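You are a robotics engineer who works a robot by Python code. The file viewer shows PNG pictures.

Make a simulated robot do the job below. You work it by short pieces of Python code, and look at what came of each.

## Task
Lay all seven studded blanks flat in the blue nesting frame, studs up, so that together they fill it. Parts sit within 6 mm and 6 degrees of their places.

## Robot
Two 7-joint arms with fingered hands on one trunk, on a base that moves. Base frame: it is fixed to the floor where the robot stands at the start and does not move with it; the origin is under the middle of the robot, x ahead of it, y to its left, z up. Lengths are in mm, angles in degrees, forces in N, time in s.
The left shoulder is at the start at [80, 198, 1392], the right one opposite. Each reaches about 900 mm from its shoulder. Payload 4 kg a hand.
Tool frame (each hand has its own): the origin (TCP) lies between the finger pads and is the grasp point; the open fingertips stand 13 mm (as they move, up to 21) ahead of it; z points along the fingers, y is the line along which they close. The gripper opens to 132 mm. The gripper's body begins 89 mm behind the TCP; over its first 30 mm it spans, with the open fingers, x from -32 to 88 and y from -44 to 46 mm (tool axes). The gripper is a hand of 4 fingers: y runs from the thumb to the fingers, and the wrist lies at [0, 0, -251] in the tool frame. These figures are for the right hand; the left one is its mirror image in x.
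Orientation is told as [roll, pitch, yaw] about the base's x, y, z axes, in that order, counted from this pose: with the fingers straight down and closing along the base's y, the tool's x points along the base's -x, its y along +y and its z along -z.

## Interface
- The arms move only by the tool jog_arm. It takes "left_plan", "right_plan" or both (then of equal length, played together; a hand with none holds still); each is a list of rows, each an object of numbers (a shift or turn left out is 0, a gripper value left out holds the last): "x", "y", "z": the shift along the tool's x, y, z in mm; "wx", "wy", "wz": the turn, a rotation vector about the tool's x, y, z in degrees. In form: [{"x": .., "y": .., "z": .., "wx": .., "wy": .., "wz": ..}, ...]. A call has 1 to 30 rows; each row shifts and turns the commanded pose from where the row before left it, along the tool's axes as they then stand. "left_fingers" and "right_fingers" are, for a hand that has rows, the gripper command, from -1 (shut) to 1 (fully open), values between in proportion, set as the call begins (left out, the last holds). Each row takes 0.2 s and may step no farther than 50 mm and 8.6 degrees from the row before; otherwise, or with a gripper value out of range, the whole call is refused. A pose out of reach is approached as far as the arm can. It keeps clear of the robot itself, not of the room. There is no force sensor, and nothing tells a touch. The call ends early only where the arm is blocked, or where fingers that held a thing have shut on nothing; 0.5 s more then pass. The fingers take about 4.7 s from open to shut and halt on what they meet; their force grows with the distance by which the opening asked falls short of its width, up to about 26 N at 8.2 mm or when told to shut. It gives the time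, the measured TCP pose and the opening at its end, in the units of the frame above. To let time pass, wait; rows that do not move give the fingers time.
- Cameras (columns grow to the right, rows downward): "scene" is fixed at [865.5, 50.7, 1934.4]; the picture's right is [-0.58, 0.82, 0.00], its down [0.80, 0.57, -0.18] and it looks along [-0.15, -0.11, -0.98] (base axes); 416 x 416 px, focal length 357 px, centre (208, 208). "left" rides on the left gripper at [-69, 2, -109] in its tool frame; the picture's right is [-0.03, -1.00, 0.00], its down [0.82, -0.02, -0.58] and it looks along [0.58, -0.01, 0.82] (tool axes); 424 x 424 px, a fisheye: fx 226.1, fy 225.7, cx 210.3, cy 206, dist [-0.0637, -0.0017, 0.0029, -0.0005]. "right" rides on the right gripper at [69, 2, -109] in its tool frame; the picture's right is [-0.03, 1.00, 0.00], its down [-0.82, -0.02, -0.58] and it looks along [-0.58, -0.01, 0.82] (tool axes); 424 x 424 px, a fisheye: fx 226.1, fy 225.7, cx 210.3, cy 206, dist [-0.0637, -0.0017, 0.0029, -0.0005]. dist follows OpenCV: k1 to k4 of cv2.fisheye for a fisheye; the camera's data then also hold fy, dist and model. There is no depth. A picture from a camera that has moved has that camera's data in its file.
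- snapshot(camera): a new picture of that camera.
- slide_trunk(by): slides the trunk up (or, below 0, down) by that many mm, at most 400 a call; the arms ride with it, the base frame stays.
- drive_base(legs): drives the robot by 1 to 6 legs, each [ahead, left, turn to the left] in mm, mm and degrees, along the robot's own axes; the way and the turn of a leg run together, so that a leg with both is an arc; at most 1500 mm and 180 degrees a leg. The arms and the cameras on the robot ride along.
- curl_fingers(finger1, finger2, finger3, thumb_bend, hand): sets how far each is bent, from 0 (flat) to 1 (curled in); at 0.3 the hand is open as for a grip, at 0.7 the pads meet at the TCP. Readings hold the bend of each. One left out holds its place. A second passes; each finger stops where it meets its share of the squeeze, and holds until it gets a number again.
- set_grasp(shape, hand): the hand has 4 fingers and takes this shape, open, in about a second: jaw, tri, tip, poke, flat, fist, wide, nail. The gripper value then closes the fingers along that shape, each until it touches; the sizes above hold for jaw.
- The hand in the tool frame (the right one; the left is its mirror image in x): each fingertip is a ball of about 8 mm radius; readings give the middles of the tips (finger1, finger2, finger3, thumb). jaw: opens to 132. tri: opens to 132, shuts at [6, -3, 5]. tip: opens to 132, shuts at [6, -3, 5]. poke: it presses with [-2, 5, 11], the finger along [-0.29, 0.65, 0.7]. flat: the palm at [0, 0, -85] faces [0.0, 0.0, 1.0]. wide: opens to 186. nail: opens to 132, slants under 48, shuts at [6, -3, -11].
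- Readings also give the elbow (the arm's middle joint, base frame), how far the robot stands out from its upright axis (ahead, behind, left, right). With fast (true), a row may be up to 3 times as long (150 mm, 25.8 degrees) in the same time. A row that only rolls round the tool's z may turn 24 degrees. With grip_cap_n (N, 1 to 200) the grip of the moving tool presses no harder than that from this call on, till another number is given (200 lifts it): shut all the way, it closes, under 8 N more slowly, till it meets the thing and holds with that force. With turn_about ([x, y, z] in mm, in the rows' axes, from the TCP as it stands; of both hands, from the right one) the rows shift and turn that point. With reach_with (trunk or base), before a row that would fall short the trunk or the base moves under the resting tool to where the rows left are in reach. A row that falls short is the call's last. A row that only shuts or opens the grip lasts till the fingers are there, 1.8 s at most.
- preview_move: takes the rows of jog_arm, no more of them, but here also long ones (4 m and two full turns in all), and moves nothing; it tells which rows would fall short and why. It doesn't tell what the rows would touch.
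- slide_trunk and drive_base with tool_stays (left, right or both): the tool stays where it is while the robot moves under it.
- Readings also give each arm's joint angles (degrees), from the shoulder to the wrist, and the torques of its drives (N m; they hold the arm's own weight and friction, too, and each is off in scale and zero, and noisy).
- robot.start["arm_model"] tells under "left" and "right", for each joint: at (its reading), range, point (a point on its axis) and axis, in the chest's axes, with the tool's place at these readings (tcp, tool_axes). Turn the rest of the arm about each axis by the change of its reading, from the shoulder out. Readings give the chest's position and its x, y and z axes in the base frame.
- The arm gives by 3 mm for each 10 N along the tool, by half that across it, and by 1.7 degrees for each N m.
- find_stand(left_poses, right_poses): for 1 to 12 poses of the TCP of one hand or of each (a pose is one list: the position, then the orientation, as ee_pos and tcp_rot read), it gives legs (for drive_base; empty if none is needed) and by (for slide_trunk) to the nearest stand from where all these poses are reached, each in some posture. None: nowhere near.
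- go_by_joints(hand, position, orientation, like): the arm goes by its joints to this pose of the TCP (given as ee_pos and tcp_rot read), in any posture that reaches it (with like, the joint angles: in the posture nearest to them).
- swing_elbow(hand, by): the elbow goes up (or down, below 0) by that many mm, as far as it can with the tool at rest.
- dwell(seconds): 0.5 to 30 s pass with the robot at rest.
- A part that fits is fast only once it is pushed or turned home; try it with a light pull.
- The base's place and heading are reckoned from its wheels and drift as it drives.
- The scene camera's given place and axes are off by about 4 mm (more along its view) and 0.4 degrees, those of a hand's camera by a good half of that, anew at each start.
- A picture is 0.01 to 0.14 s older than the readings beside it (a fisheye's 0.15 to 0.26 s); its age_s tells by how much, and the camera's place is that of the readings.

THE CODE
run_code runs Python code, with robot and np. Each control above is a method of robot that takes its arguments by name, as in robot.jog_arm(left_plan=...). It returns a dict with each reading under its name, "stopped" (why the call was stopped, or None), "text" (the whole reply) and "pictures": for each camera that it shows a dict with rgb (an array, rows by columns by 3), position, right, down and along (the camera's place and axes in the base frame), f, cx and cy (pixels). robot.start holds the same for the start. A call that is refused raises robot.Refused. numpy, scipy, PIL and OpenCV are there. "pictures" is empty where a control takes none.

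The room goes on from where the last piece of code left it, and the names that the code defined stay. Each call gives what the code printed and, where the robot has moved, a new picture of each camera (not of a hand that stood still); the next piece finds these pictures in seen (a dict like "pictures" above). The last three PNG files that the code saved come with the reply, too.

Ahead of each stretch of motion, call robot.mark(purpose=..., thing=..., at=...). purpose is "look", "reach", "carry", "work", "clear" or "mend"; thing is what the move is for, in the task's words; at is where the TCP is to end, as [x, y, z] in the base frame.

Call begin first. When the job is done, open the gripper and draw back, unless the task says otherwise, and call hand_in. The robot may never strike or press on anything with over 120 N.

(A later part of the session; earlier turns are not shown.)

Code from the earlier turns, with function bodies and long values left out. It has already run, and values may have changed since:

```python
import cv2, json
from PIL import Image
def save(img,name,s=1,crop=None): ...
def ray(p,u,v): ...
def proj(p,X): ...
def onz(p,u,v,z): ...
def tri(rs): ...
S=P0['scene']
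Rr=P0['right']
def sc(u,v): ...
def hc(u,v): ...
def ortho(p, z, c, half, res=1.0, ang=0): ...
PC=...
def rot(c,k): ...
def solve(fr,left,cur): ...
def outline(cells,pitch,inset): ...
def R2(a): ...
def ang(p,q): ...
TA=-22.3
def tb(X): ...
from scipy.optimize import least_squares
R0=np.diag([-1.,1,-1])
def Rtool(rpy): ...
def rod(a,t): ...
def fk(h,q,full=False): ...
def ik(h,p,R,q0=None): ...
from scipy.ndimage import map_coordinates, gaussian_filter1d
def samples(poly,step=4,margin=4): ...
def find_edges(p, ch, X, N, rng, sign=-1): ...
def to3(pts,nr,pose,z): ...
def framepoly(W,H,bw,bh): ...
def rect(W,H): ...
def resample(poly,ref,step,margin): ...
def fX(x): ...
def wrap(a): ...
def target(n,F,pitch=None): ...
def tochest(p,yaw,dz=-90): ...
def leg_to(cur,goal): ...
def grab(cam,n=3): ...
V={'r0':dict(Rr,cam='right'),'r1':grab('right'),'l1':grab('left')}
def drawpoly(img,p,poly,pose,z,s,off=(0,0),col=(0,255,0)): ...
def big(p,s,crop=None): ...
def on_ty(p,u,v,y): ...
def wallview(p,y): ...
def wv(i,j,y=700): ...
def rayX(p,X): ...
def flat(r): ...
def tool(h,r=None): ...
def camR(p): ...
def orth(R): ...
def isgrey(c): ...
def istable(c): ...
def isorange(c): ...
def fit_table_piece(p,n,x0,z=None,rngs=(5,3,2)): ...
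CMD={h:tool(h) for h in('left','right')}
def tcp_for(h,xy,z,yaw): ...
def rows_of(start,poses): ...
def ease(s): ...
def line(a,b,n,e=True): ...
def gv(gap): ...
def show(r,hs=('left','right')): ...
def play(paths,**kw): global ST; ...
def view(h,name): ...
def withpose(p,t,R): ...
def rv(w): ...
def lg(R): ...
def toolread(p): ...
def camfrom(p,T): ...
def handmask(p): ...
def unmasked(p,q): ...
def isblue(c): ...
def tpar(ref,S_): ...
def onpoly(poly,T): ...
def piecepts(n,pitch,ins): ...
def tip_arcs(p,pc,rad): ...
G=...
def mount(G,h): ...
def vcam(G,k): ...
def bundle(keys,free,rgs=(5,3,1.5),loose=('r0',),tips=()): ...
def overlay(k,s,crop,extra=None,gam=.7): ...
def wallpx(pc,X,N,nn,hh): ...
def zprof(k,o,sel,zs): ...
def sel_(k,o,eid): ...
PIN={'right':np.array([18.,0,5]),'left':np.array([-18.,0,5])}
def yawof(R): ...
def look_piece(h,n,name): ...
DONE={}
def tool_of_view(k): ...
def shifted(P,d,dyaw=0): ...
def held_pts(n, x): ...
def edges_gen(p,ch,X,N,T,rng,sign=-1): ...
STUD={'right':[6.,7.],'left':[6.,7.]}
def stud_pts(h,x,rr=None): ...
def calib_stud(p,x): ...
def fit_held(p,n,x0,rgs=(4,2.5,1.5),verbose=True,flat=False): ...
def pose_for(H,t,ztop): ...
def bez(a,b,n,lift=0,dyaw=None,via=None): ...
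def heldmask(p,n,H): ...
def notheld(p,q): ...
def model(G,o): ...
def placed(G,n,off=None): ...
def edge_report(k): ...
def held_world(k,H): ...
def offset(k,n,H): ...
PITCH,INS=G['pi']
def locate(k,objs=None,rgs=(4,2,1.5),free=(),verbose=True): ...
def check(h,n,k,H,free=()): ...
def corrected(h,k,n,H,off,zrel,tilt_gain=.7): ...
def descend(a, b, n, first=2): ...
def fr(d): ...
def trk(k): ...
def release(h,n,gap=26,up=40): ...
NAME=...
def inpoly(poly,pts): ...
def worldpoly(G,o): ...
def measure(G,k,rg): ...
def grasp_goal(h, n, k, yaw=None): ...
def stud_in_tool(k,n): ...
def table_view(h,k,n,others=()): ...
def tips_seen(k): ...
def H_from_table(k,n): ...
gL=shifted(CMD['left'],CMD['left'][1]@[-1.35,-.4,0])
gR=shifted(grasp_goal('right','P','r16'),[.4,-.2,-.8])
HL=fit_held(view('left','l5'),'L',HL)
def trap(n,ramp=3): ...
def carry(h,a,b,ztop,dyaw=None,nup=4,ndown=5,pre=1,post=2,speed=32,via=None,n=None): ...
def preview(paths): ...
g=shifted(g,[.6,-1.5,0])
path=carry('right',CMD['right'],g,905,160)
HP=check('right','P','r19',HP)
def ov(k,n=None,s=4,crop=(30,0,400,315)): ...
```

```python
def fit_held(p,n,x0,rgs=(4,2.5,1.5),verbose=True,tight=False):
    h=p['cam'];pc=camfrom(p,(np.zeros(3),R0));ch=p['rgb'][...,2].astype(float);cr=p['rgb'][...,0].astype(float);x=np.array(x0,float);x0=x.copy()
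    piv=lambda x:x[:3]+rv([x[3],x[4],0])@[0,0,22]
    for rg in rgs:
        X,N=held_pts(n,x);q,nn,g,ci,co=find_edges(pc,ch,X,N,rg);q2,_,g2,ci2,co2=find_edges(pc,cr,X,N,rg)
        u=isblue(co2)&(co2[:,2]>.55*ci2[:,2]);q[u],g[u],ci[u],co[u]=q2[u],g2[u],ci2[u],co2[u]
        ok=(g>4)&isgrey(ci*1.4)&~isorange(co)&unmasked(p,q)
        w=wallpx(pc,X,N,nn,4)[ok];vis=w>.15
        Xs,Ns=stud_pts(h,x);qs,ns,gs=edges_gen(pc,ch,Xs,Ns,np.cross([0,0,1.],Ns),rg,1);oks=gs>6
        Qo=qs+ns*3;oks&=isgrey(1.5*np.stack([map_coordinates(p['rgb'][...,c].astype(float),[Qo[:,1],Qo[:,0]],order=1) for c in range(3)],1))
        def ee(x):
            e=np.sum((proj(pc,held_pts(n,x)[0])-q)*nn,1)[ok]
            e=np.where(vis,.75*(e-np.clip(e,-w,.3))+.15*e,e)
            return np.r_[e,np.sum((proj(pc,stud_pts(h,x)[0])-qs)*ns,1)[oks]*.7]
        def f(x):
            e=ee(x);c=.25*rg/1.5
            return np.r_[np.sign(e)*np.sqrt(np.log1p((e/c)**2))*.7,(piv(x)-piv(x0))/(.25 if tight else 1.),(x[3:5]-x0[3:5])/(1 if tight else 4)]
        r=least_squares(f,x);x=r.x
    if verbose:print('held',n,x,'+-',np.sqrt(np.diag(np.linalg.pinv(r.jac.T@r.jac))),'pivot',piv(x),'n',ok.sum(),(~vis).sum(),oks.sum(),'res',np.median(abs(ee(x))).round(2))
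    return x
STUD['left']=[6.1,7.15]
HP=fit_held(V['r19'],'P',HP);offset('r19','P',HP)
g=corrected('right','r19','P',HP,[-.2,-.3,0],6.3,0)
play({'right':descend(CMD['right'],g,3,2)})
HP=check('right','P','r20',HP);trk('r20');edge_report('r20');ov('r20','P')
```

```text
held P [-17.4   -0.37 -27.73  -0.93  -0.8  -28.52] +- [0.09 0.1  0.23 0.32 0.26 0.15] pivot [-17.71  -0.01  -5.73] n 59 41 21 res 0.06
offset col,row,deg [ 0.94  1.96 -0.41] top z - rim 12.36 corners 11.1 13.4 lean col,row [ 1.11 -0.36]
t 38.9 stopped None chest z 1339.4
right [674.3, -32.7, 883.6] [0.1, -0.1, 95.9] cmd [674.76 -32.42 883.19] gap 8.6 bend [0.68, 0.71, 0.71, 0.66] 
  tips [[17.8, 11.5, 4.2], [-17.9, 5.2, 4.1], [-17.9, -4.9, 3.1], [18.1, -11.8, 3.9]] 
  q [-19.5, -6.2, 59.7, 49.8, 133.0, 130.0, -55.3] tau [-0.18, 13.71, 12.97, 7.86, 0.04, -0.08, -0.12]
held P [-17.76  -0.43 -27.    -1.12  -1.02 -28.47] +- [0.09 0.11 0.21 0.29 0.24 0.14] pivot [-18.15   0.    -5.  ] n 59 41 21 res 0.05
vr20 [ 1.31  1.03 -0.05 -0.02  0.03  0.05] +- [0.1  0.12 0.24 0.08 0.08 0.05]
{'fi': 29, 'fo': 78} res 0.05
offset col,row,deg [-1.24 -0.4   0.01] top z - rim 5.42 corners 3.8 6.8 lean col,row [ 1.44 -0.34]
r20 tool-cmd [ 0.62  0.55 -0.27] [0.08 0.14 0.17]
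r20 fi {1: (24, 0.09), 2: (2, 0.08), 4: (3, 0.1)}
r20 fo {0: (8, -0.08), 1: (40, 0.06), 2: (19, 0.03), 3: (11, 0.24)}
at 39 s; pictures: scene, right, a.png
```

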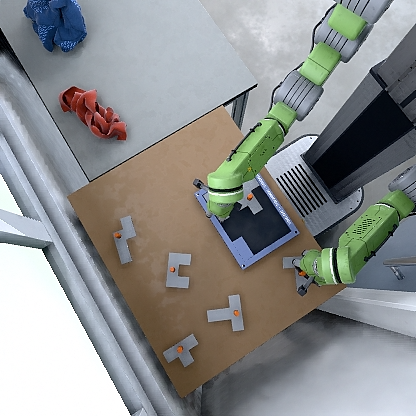

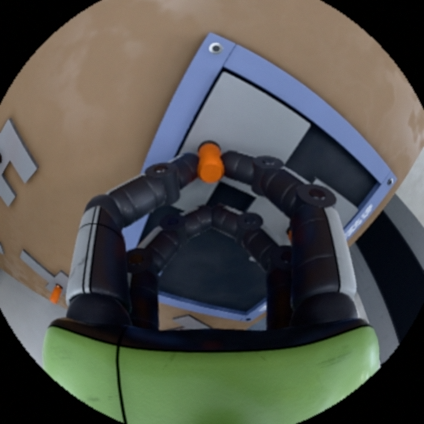

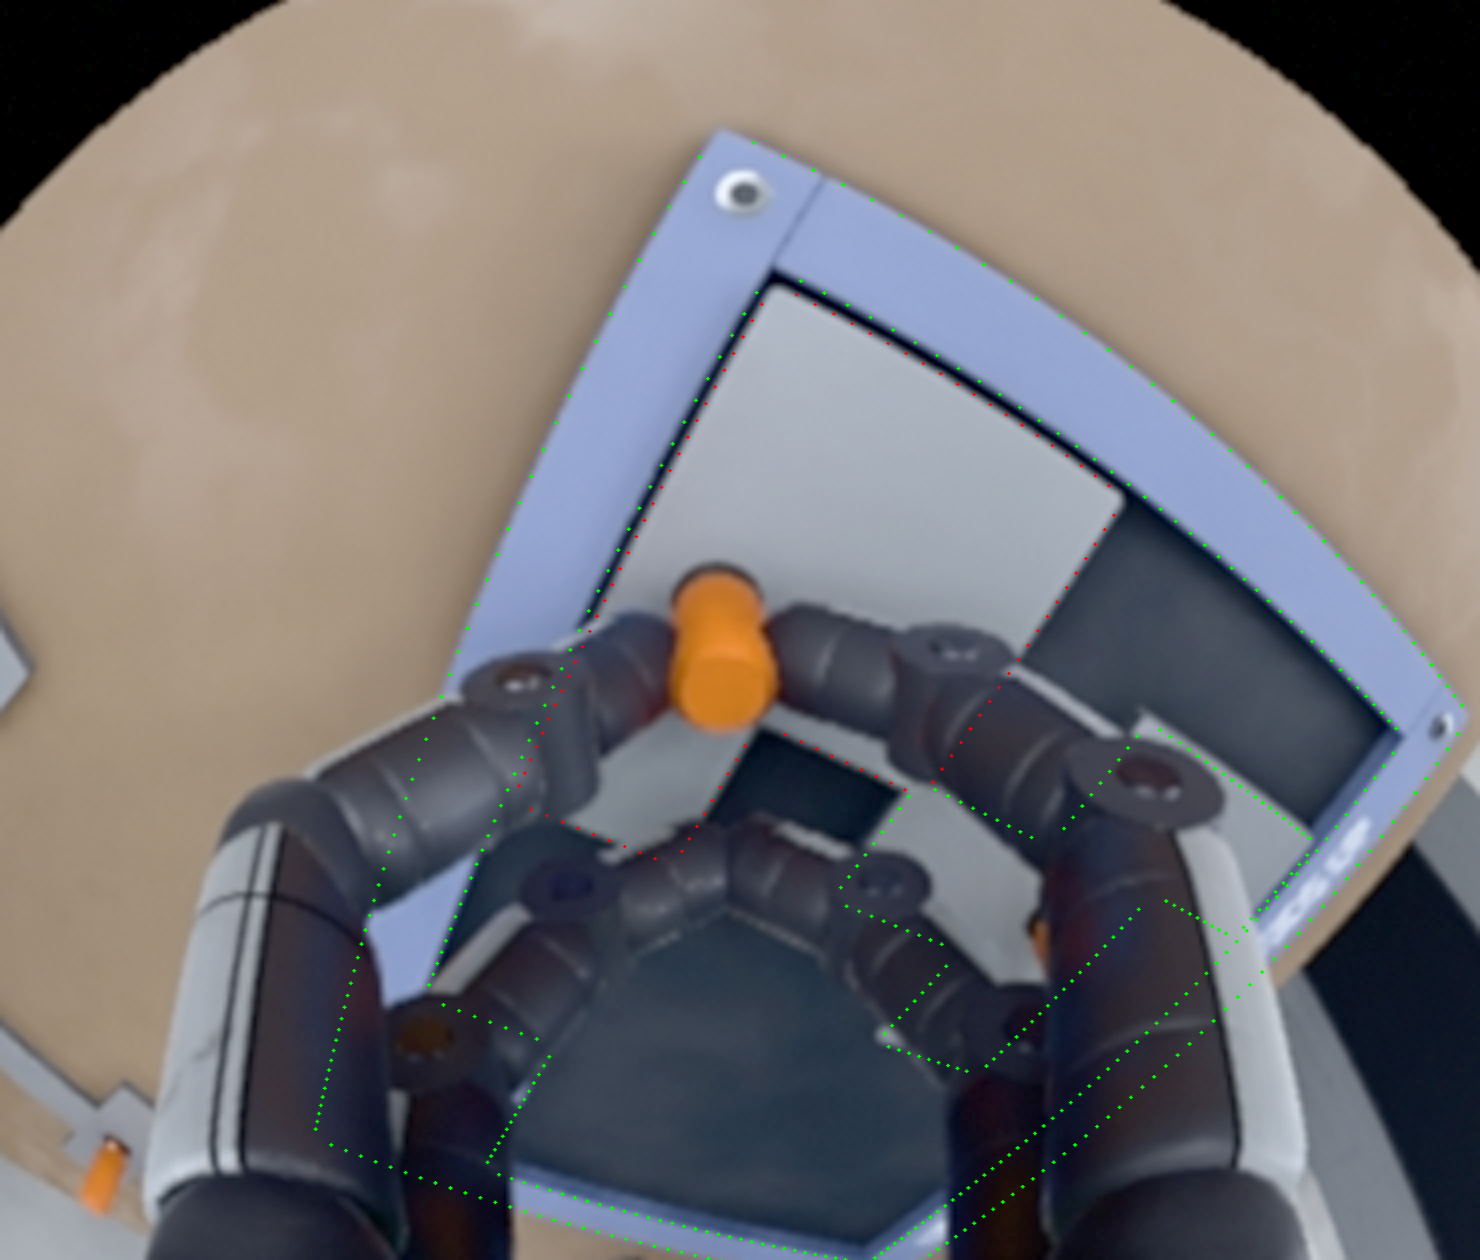

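```python
a=corrected('right','r20','P',HP,[-.6,-.1,0],1.3,0);b=corrected('right','r20','P',HP,[.3,1.,0],.3,0)
play({'right':line(CMD['right'],a,3,False)+line(a,b,2,False)})
HP=check('right','P','r21',HP);trk('r21');ov('r21','P')
```

```text
t 40.3 stopped None chest z 1339.4
right [673.8, -34.1, 878.6] [0.1, -0.1, 95.9] cmd [675.51 -34.31 878.07] gap 8.6 bend [0.68, 0.71, 0.71, 0.66] 
  tips [[17.8, 11.5, 4.2], [-17.9, 5.2, 4.1], [-17.9, -4.9, 3.1], [18.1, -11.8, 3.9]] 
  q [-19.3, -5.8, 58.7, 49.8, 133.7, 129.0, -54.9] tau [-0.09, 13.79, 12.98, 7.82, -0.03, -0.03, -0.12]
held P [-17.61  -0.11 -27.52  -0.8   -0.64 -28.62] +- [0.08 0.1  0.19 0.28 0.21 0.14] pivot [-17.85   0.2   -5.53] n 61 43 21 res 0.04
vr21 [ 2.03  0.62 -0.95 -0.04 -0.03  0.04] +- [0.09 0.11 0.27 0.09 0.08 0.05]
{'fi': 31, 'fo': 71} res 0.05
offset col,row,deg [ 0.07  0.26 -0.11] top z - rim -0.5 corners -1.6 0.4 lean col,row [ 0.95 -0.28]
r21 tool-cmd [ 0.29  0.89 -0.55] [0.06 0.11 0.22]
at 40 s; pictures: scene, right, a.png
```

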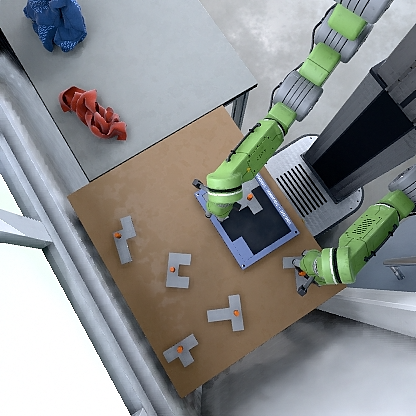

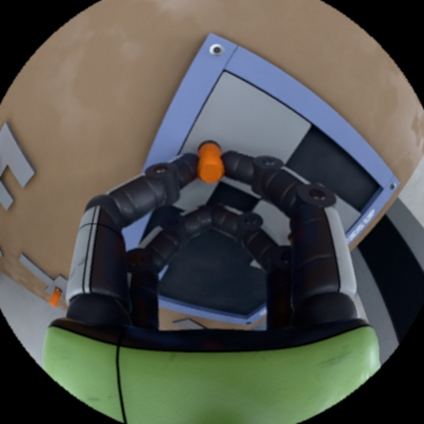

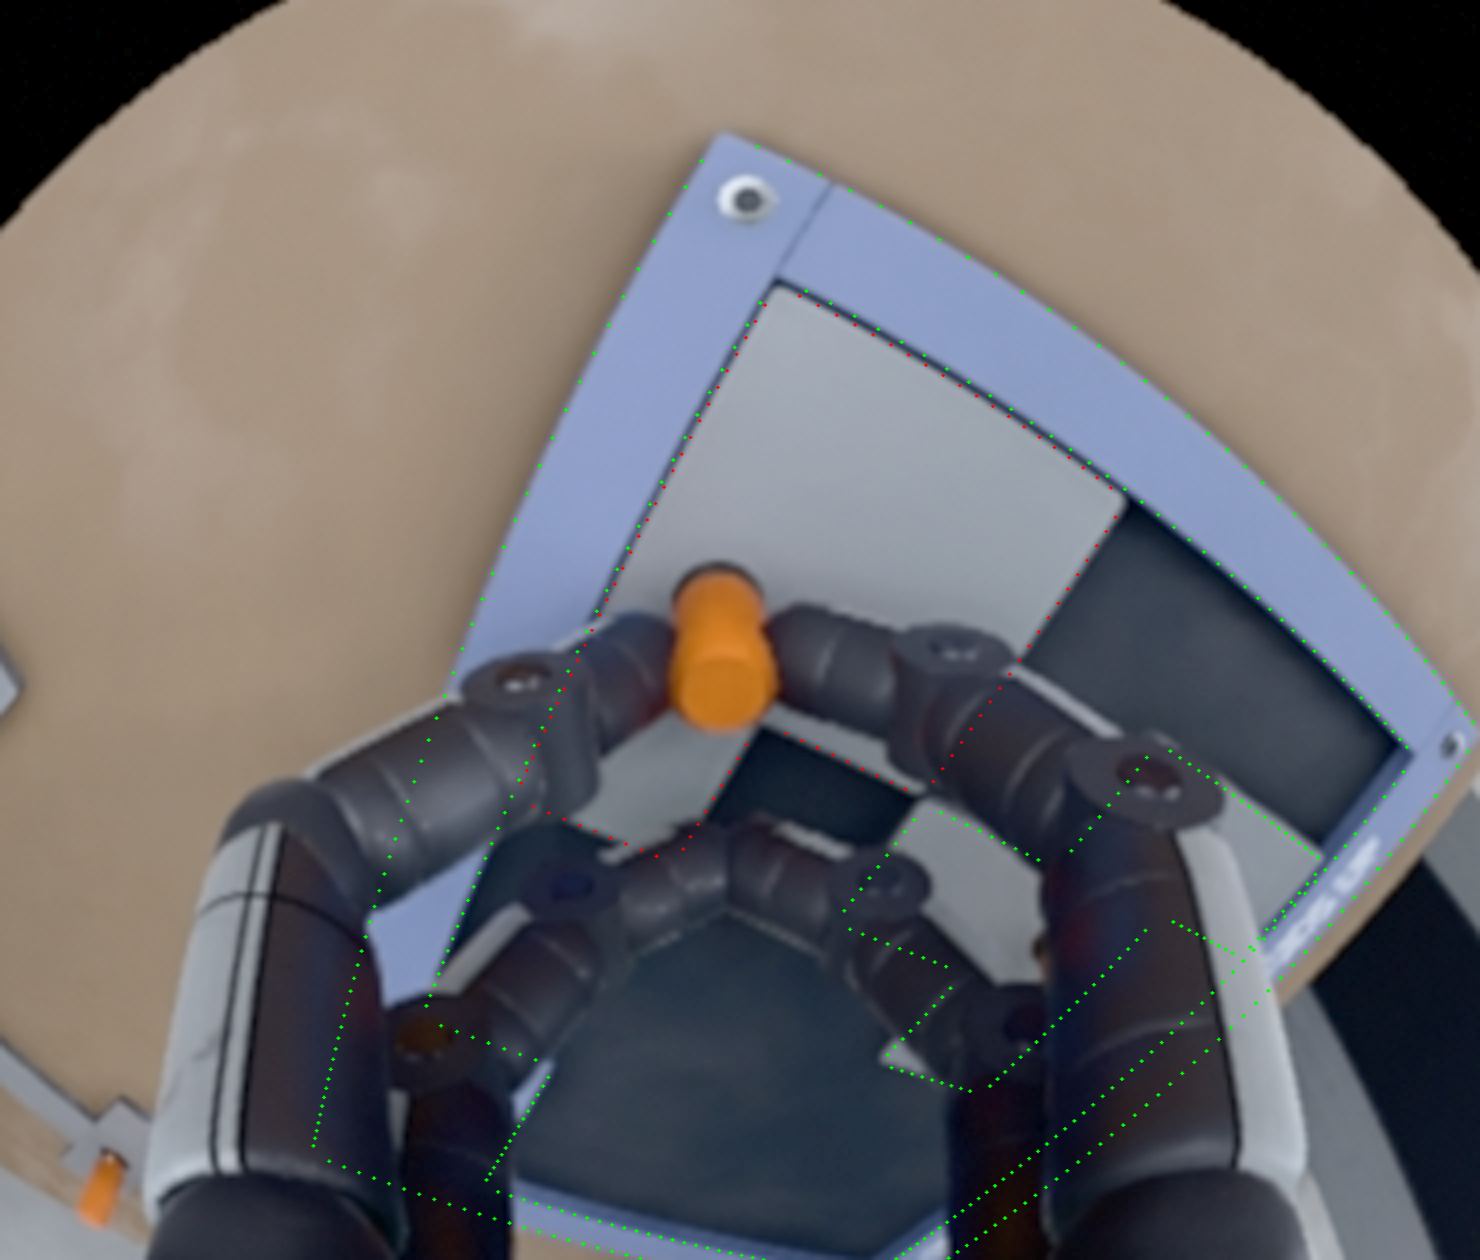

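```python
play({'right':line(CMD['right'],shifted(CMD['right'],fr([.8,1.,-.2])),2,False)})
HP=check('right','P','r22',HP);off,z=offset('r22','P',HP)
if z<.3 and abs(off[2])<.6 and off[1]>0:
    release('right','P');DONE['P']=1;G['@P']=off
    view('right','r23');locate('r23',['fi','fo','@F','@P'],free=['@P']);edge_report('r23');ov('r23')
```

```text
t 41.0 stopped None chest z 1339.4
right [676.1, -34.4, 878.7] [0.2, -0.1, 96.0] cmd [676.12 -35.43 877.87] gap 8.6 bend [0.68, 0.71, 0.71, 0.66] 
  tips [[17.8, 11.5, 4.2], [-17.9, 5.2, 4.1], [-17.9, -4.9, 3.1], [18.1, -11.8, 3.9]] 
  q [-19.1, -5.5, 58.5, 49.6, 133.8, 128.8, -54.9] tau [0.25, 14.02, 12.56, 7.18, -0.45, -0.22, -0.11]
held P [-16.77   0.06 -28.6   -0.24  -1.26 -28.72] +- [0.09 0.12 0.25 0.34 0.26 0.14] pivot [-17.26   0.15  -6.61] n 59 41 21 res 0.06
vr22 [-0.05 -0.44 -0.96 -0.02 -0.06 -0.04] +- [0.09 0.12 0.26 0.09 0.08 0.05]
{'fi': 32, 'fo': 69, '@F': 9} res 0.1
offset col,row,deg [ 0.83  0.11 -0.2 ] top z - rim -1.67 corners -2.9 -0.5 lean col,row [1.18 0.55]
offset col,row,deg [ 0.83  0.11 -0.2 ] top z - rim -1.67 corners -2.9 -0.5 lean col,row [1.18 0.55]
t 43.8 stopped None chest z 1339.4
right [676.6, -33.0, 918.5] [0.1, 0.0, 96.0] cmd [676.12 -35.43 917.87] gap 25.0 bend [0.62, 0.62, 0.62, 0.62] 
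  tips [[17.6, 20.0, 5.1], [-17.8, 20.3, 3.4], [-17.8, -20.9, 5.3], [18.0, -21.0, 5.0]] 
  q [-19.3, -6.6, 65.5, 48.2, 128.5, 136.5, -60.0] tau [-0.63, 13.44, 11.81, 6.64, -0.09, 0.06, -0.11]
vr23 [-0.6  -0.86 -2.47 -0.07 -0.06  0.01] +- [0.13 0.15 0.26 0.08 0.08 0.05]
@P [1.23 1.09 0.05] +- [0.25 0.16 0.19]
{'fi': 35, 'fo': 107, '@P': 29} res 0.07
r23 fi {1: (25, 0.09), 2: (1, 0.03), 4: (9, -0.08)}
r23 fo {0: (15, 0.43), 1: (40, 0.12), 2: (20, 0.05), 3: (32, 0.28)}
r23 @P {1: (5, 0.03), 2: (9, 0.07), 3: (2, 0.11), 4: (13, 0.04)}
at 44 s; pictures: scene, right, a.png
```

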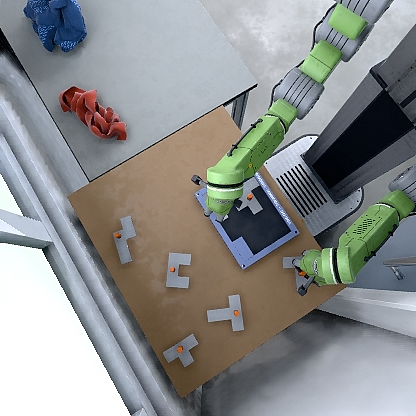

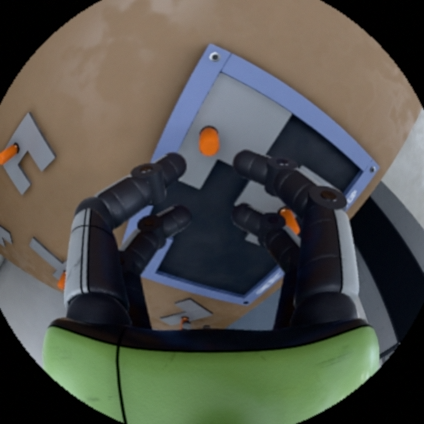

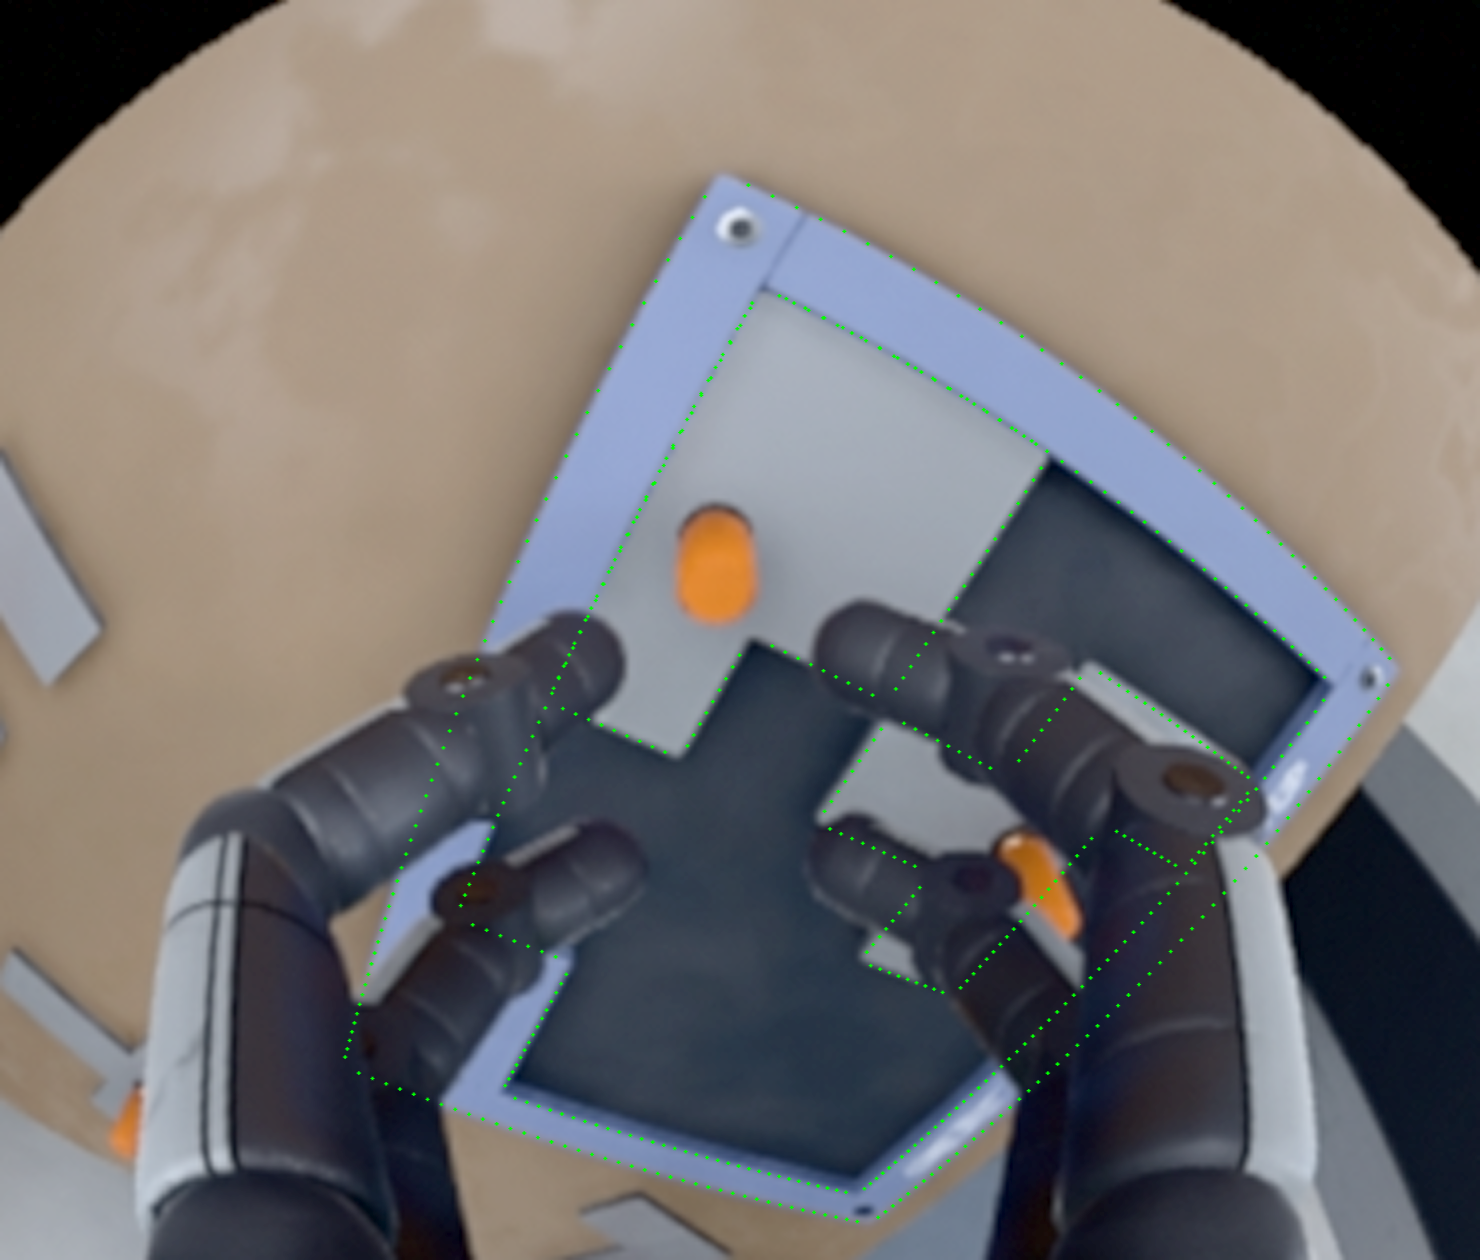

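```python
X,e=tri([ray(S,*sc(118,326)),ray(Rr,*hc(404,828))]);print('grey corner',tb(X),X[2],e)
for q in[(127,125),(126,139),(96,92),(62,97)]:print('cloth',tb(onz(S,*q,870)))
def T2B(x,y): return R2(TA)@np.array([x,y],float)
gL=pose_for(HL,placed(G,'L',[0,.3,0]),G['zf'][0]+13)
pathL=carry('left',CMD['left'],gL,930,119,nup=6,ndown=5,post=3);N_=len(pathL)
gR=(np.r_[T2B(520,-50),935],Rtool([0,0,180]))
pathR=carry('right',CMD['right'],gR,935,84,pre=0,post=0,nup=6);pathR+= [gR]*(N_-len(pathR))
print(N_);
for (a,Ra),(b,_) in zip(pathL,pathR):
    P=a+Ra@R0@HL[:3];poly=outline(PC['L'],34,0)@R2(yawof(Ra)+HL[5]).T+P[:2]
    d=[-cv2.pointPolygonTest(poly.astype(np.float32).reshape(-1,1,2),tuple(map(float,placed(G,m)[:2])),True) for m in DONE]
    print(tb(a),round(P[2]-4),np.round(d),tb(b))
preview({'left':pathL,'right':pathR})
```

```text
grey corner [952. -95.] 777.738452211925 [2.8, 2.8]
cloth [ 749. -157.]
cloth [ 775. -118.]
cloth [ 777. -309.]
cloth [ 878. -352.]
21
[523. 512.] 844 [204. 254.] [636. 219.]
[523. 507.] 855 [200. 249.] [629. 205.]
[524. 493.] 869 [189. 237.] [618. 182.]
[525. 470.] 884 [174. 219.] [606. 156.]
[527. 444.] 894 [157. 199.] [593. 129.]
[529. 418.] 899 [135. 180.] [581. 102.]
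[531. 392.] 899 [110. 163.] [569.  75.]
[534. 366.] 899 [ 85. 147.] [558.  48.]
[536. 341.] 899 [ 62. 130.] [547.  21.]
[539. 317.] 899 [ 41. 112.] [536.  -7.]
[542. 292.] 899 [27. 95.] [527. -30.]
[545. 268.] 899 [16. 79.] [522. -45.]
[548. 245.] 899 [-1. 66.] [520. -50.]
[551. 222.] 899 [-12.  57.] [520. -50.]
[553. 199.] 899 [12. 51.] [520. -50.]
[556. 179.] 899 [23. 50.] [520. -50.]
[557. 167.] 895 [23. 51.] [520. -50.]
[557. 163.] 885 [25. 52.] [520. -50.]
[557. 163.] 873 [25. 52.] [520. -50.]
[557. 163.] 864 [25. 52.] [520. -50.]
[557. 163.] 859 [25. 52.] [520. -50.]
preview: right hand would fall short: row 11, 12, 13 (row 11: the arm would meet the robot's body; short by 24.0 mm and 7.0 degrees; another posture of the arm reaches the last pose; with reach_with the robot looks for a place from which the rows are in reach)
left fingertips at the last pose, as now bent (base frame): [[560.0, -47.0, 887.0], [580.0, -78.0, 887.0], [589.0, -74.0, 887.0], [581.0, -38.0, 886.0]]
right fingertips at the last pose, as now bent (base frame): [[481.0, -263.0, 930.0], [445.0, -264.0, 930.0], [445.0, -222.0, 930.0], [481.0, -222.0, 930.0]]
at 44 s; pictures: scene
```

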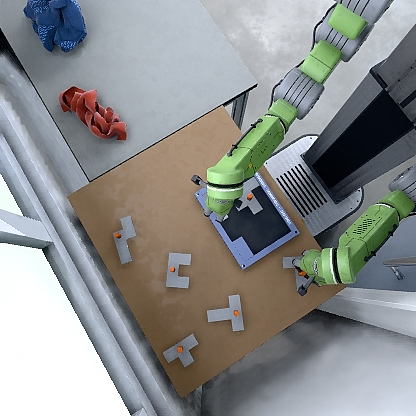

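```python
gR=(np.r_[T2B(650,-50),925],Rtool([0,0,140]))
pathR=carry('right',CMD['right'],gR,925,44,pre=0,post=0,nup=6);pathR+= [gR]*(N_-len(pathR))
r=preview({'left':pathL,'right':pathR})
```

```text
preview: every row is in reach
left fingertips at the last pose, as now bent (base frame): [[560.0, -47.0, 887.0], [580.0, -78.0, 887.0], [589.0, -74.0, 887.0], [581.0, -38.0, 886.0]]
right fingertips at the last pose, as now bent (base frame): [[584.0, -319.0, 920.0], [556.0, -297.0, 920.0], [583.0, -265.0, 920.0], [610.0, -288.0, 920.0]]
at 44 s; pictures: scene
```

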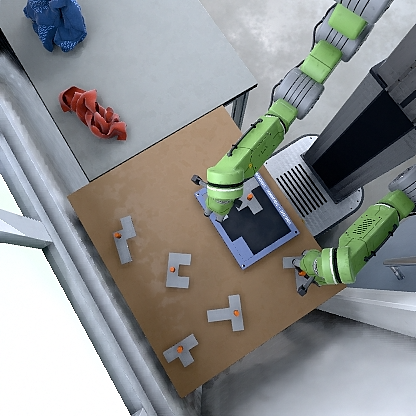

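```python
robot.mark(purpose='carry',thing=NAME['L'],at=(gL[0]-[0,0,14]).tolist())
play({'left':pathL,'right':pathR})
HL=check('left','L','l6',HL);trk('l6');edge_report('l6');ov('l6','L')
```

```text
t 49.2 stopped None chest z 1338.1
left [576.2, -60.5, 888.7] [0.0, -0.2, 112.7] cmd [577.44 -60.71 890.63] gap 7.0 bend [0.69, 0.72, 0.72, 0.67] 
  tips [[-18.6, 10.8, 3.8], [18.2, 5.1, 3.8], [17.6, -4.5, 3.8], [-18.0, -12.4, 5.8]] 
  q [-42.3, 16.1, 14.7, 83.2, 117.0, 151.4, 23.9] tau [0.34, 20.12, 12.13, 7.04, -0.03, 0.06, 0.1]
right [582.3, -292.7, 923.6] [-0.3, -0.1, 140.1] cmd [ 582.41 -292.91  925.  ] gap 25.0 bend [0.62, 0.62, 0.62, 0.62] 
  tips [[17.6, 20.0, 5.1], [-17.8, 20.3, 3.4], [-17.8, -20.9, 5.3], [18.0, -21.0, 5.0]] 
  q [16.5, -9.3, 77.0, 35.4, 133.7, 129.2, -134.9] tau [-0.93, 12.69, 12.35, 7.3, 0.01, 0.01, -0.02]
held L [  19.15    0.9   -27.88    2.54    0.18 -135.15] +- [0.08 0.11 0.24 0.41 0.38 0.12] pivot [19.22 -0.08 -5.9 ] n 68 42 17 res 0.04
vl6 [-0.2   0.69 -0.17 -0.01  0.09  0.  ] +- [0.11 0.11 0.15 0.09 0.06 0.06]
{'fi': 21, 'fo': 56, '@F': 64, '@P': 23} res 0.09
offset col,row,deg [-1.53 -1.57  0.14] top z - rim 11.18 corners 8.0 13.3 lean col,row [-1.78  1.86]
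l6 tool-cmd [-0.02  2.46 -1.19] [ 0.21  0.12 -0.01]
l6 fi {0: (15, 0.1), 2: (6, -0.55)}
l6 fo {0: (22, 0.09), 1: (12, -0.0), 2: (22, 0.18)}
l6 @F {0: (20, 0.06), 1: (9, -0.01), 6: (8, 0.03), 7: (9, -0.02), 8: (9, 0.2), 9: (9, -0.15)}
l6 @P {1: (9, 0.39), 2: (8, 0.66), 3: (6, 0.5)}
at 49 s; pictures: scene, right, left, a.png
```

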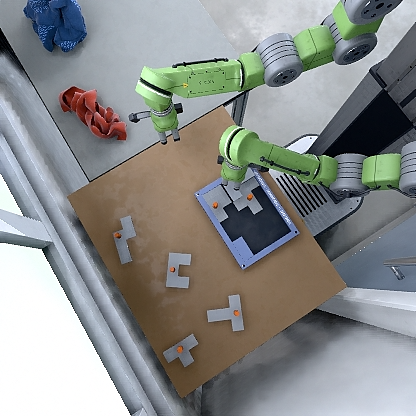

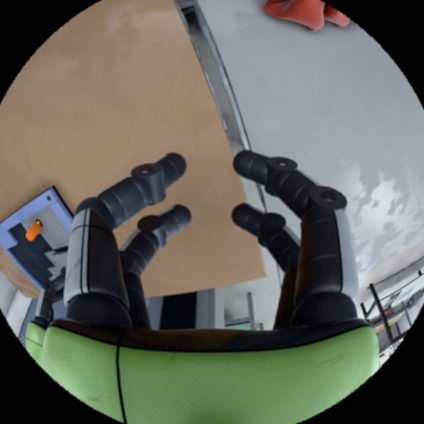

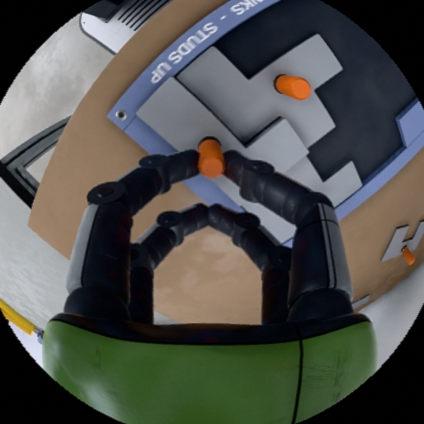

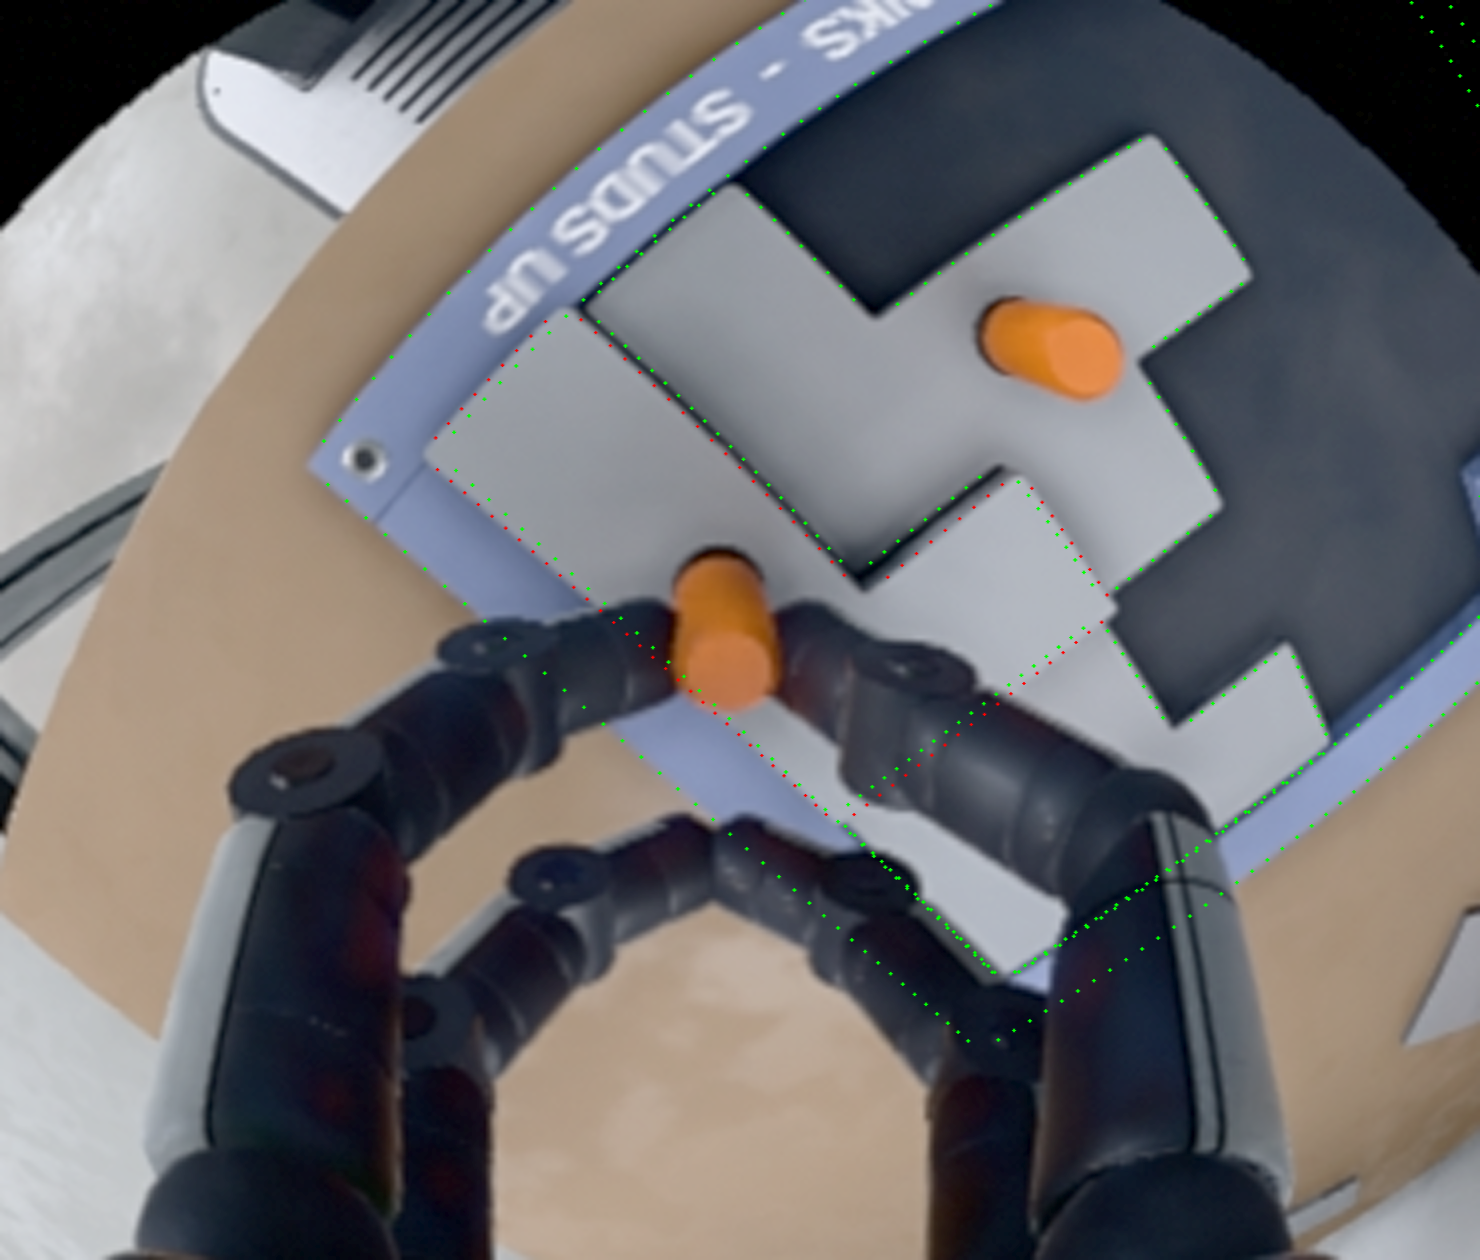

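```python
g=corrected('left','l6','L',HL,[0,.4,0],8,.8)
play({'left':line(CMD['left'],g,4)})
HL=check('left','L','l7',HL);trk('l7');ov('l7','L')
```

```text
t 50.3 stopped None chest z 1338.1
left [578.3, -63.2, 886.5] [-1.7, -0.1, 112.7] cmd [577.57 -63.31 887.49] gap 7.0 bend [0.69, 0.72, 0.72, 0.67] 
  tips [[-18.6, 10.8, 3.8], [18.2, 5.1, 3.8], [17.6, -4.5, 3.8], [-18.0, -12.4, 5.8]] 
  q [-43.4, 16.7, 13.9, 82.8, 116.4, 149.8, 25.6] tau [0.08, 20.61, 12.03, 6.95, -0.05, -0.01, 0.13]
held L [  19.05    0.92  -27.95    2.57    0.29 -135.15] +- [0.08 0.09 0.22 0.37 0.31 0.12] pivot [19.16 -0.07 -5.97] n 72 43 17 res 0.07
vl7 [-0.67  2.15  0.66  0.02  0.04 -0.08] +- [0.1  0.11 0.15 0.09 0.06 0.05]
{'fi': 15, 'fo': 56, '@F': 74, '@P': 26} res 0.11
offset col,row,deg [0.15 0.24 0.09] top z - rim 9.09 corners 8.0 9.8 lean col,row [-0.7   0.55]
l7 tool-cmd [-0.02  2.58 -0.02] [0.08 0.43 0.09]
at 50 s; pictures: scene, left, a.png
```

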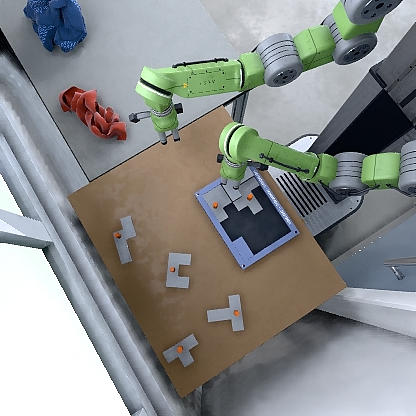

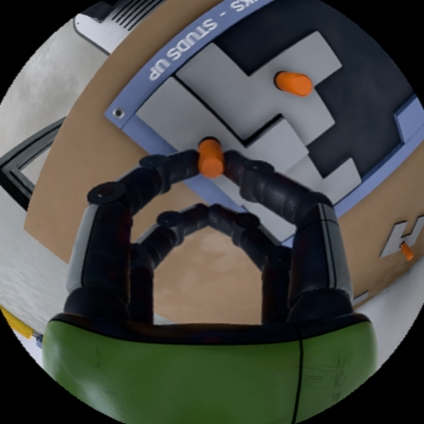

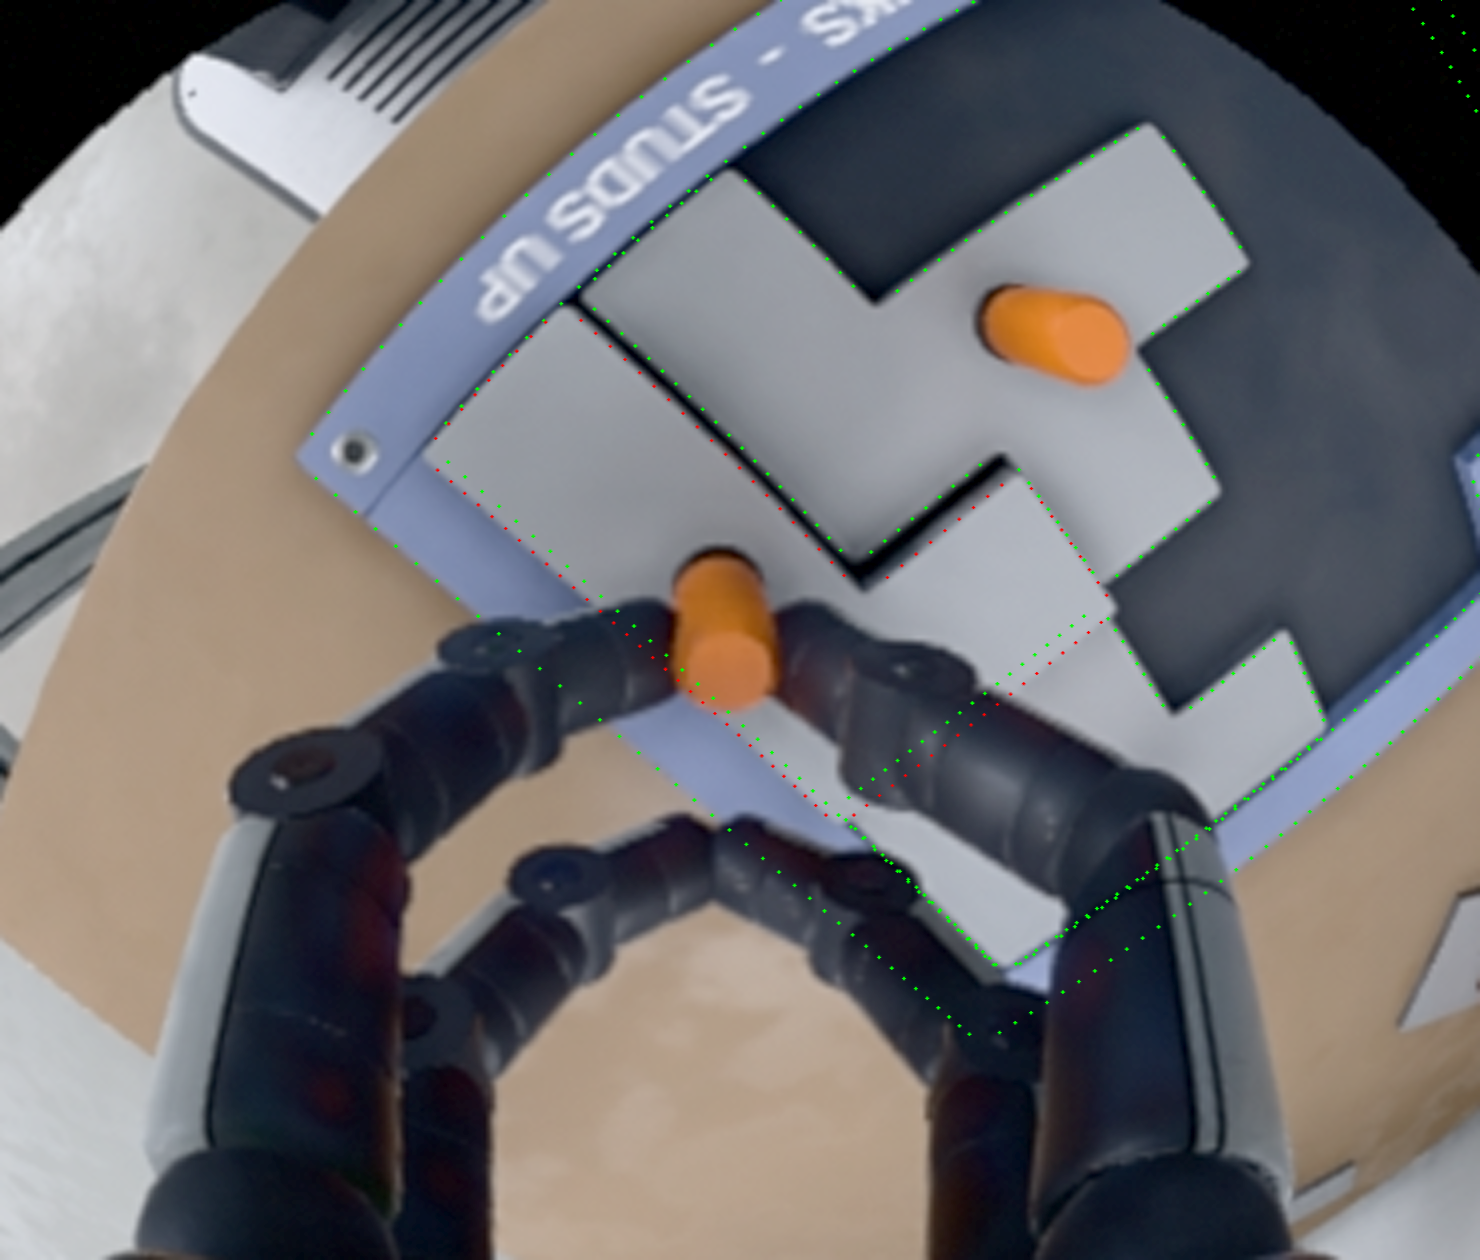

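```python
def offq(k,n,H):
    P,R=held_world(k,H);t=placed(G,n,[0,0,0]);Pb=P+R@[0,0,-3]
    return np.r_[R2(-G['frame'][2])@(Pb[:2]-t[:2]),wrap(np.degrees(np.arctan2(R[1,0],R[0,0]))-t[2])],P[2]-G['zf'][0]
aim=np.array([.05,.45,0.])
g=corrected('left','l7','L',HL,aim,5.6,0)
play({'left':line(CMD['left'],g,2,False)})
HL=check('left','L','l8',HL);trk('l8');off,z=offq('l8','L',HL);last='l8'
if np.all(abs(off-aim)<[.65,.8,.4]):
    g=corrected('left','l8','L',HL,(aim+off)/2,-.7,0)
    play({'left':line(CMD['left'],g,4,False)})
    HL2=check('left','L','l9',HL);trk('l9');last='l9'
Image.fromarray((255*(big(V[last],5,(90,10,380,260))/255.)**.7).astype(np.uint8)).save('a.png')
```

```text
t 51.1 stopped None chest z 1338.1
left [577.3, -60.9, 884.0] [-1.7, -0.1, 112.7] cmd [577.73 -63.32 884.  ] gap 7.0 bend [0.69, 0.72, 0.72, 0.67] 
  tips [[-18.6, 10.8, 3.8], [18.2, 5.1, 3.8], [17.6, -4.5, 3.8], [-18.0, -12.4, 5.8]] 
  q [-43.3, 16.7, 13.4, 83.0, 117.1, 148.9, 26.2] tau [-0.11, 20.45, 11.94, 6.85, -0.01, 0.01, 0.11]
held L [  19.09    0.94  -28.21    2.49   -0.17 -135.15] +- [0.08 0.1  0.22 0.37 0.32 0.12] pivot [19.02 -0.01 -6.23] n 72 43 17 res 0.04
vl8 [-0.11  0.41  0.39  0.03  0.    0.01] +- [0.11 0.1  0.15 0.09 0.06 0.06]
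{'fi': 16, 'fo': 56, '@F': 65, '@P': 25} res 0.1
offset col,row,deg [-0.83  0.13  0.13] top z - rim 5.8 corners 4.8 6.6 lean col,row [-0.34  0.82]
l8 tool-cmd [0.14 3.51 0.45] [0.07 0.45 0.23]
at 51 s; pictures: scene, left, a.png
```

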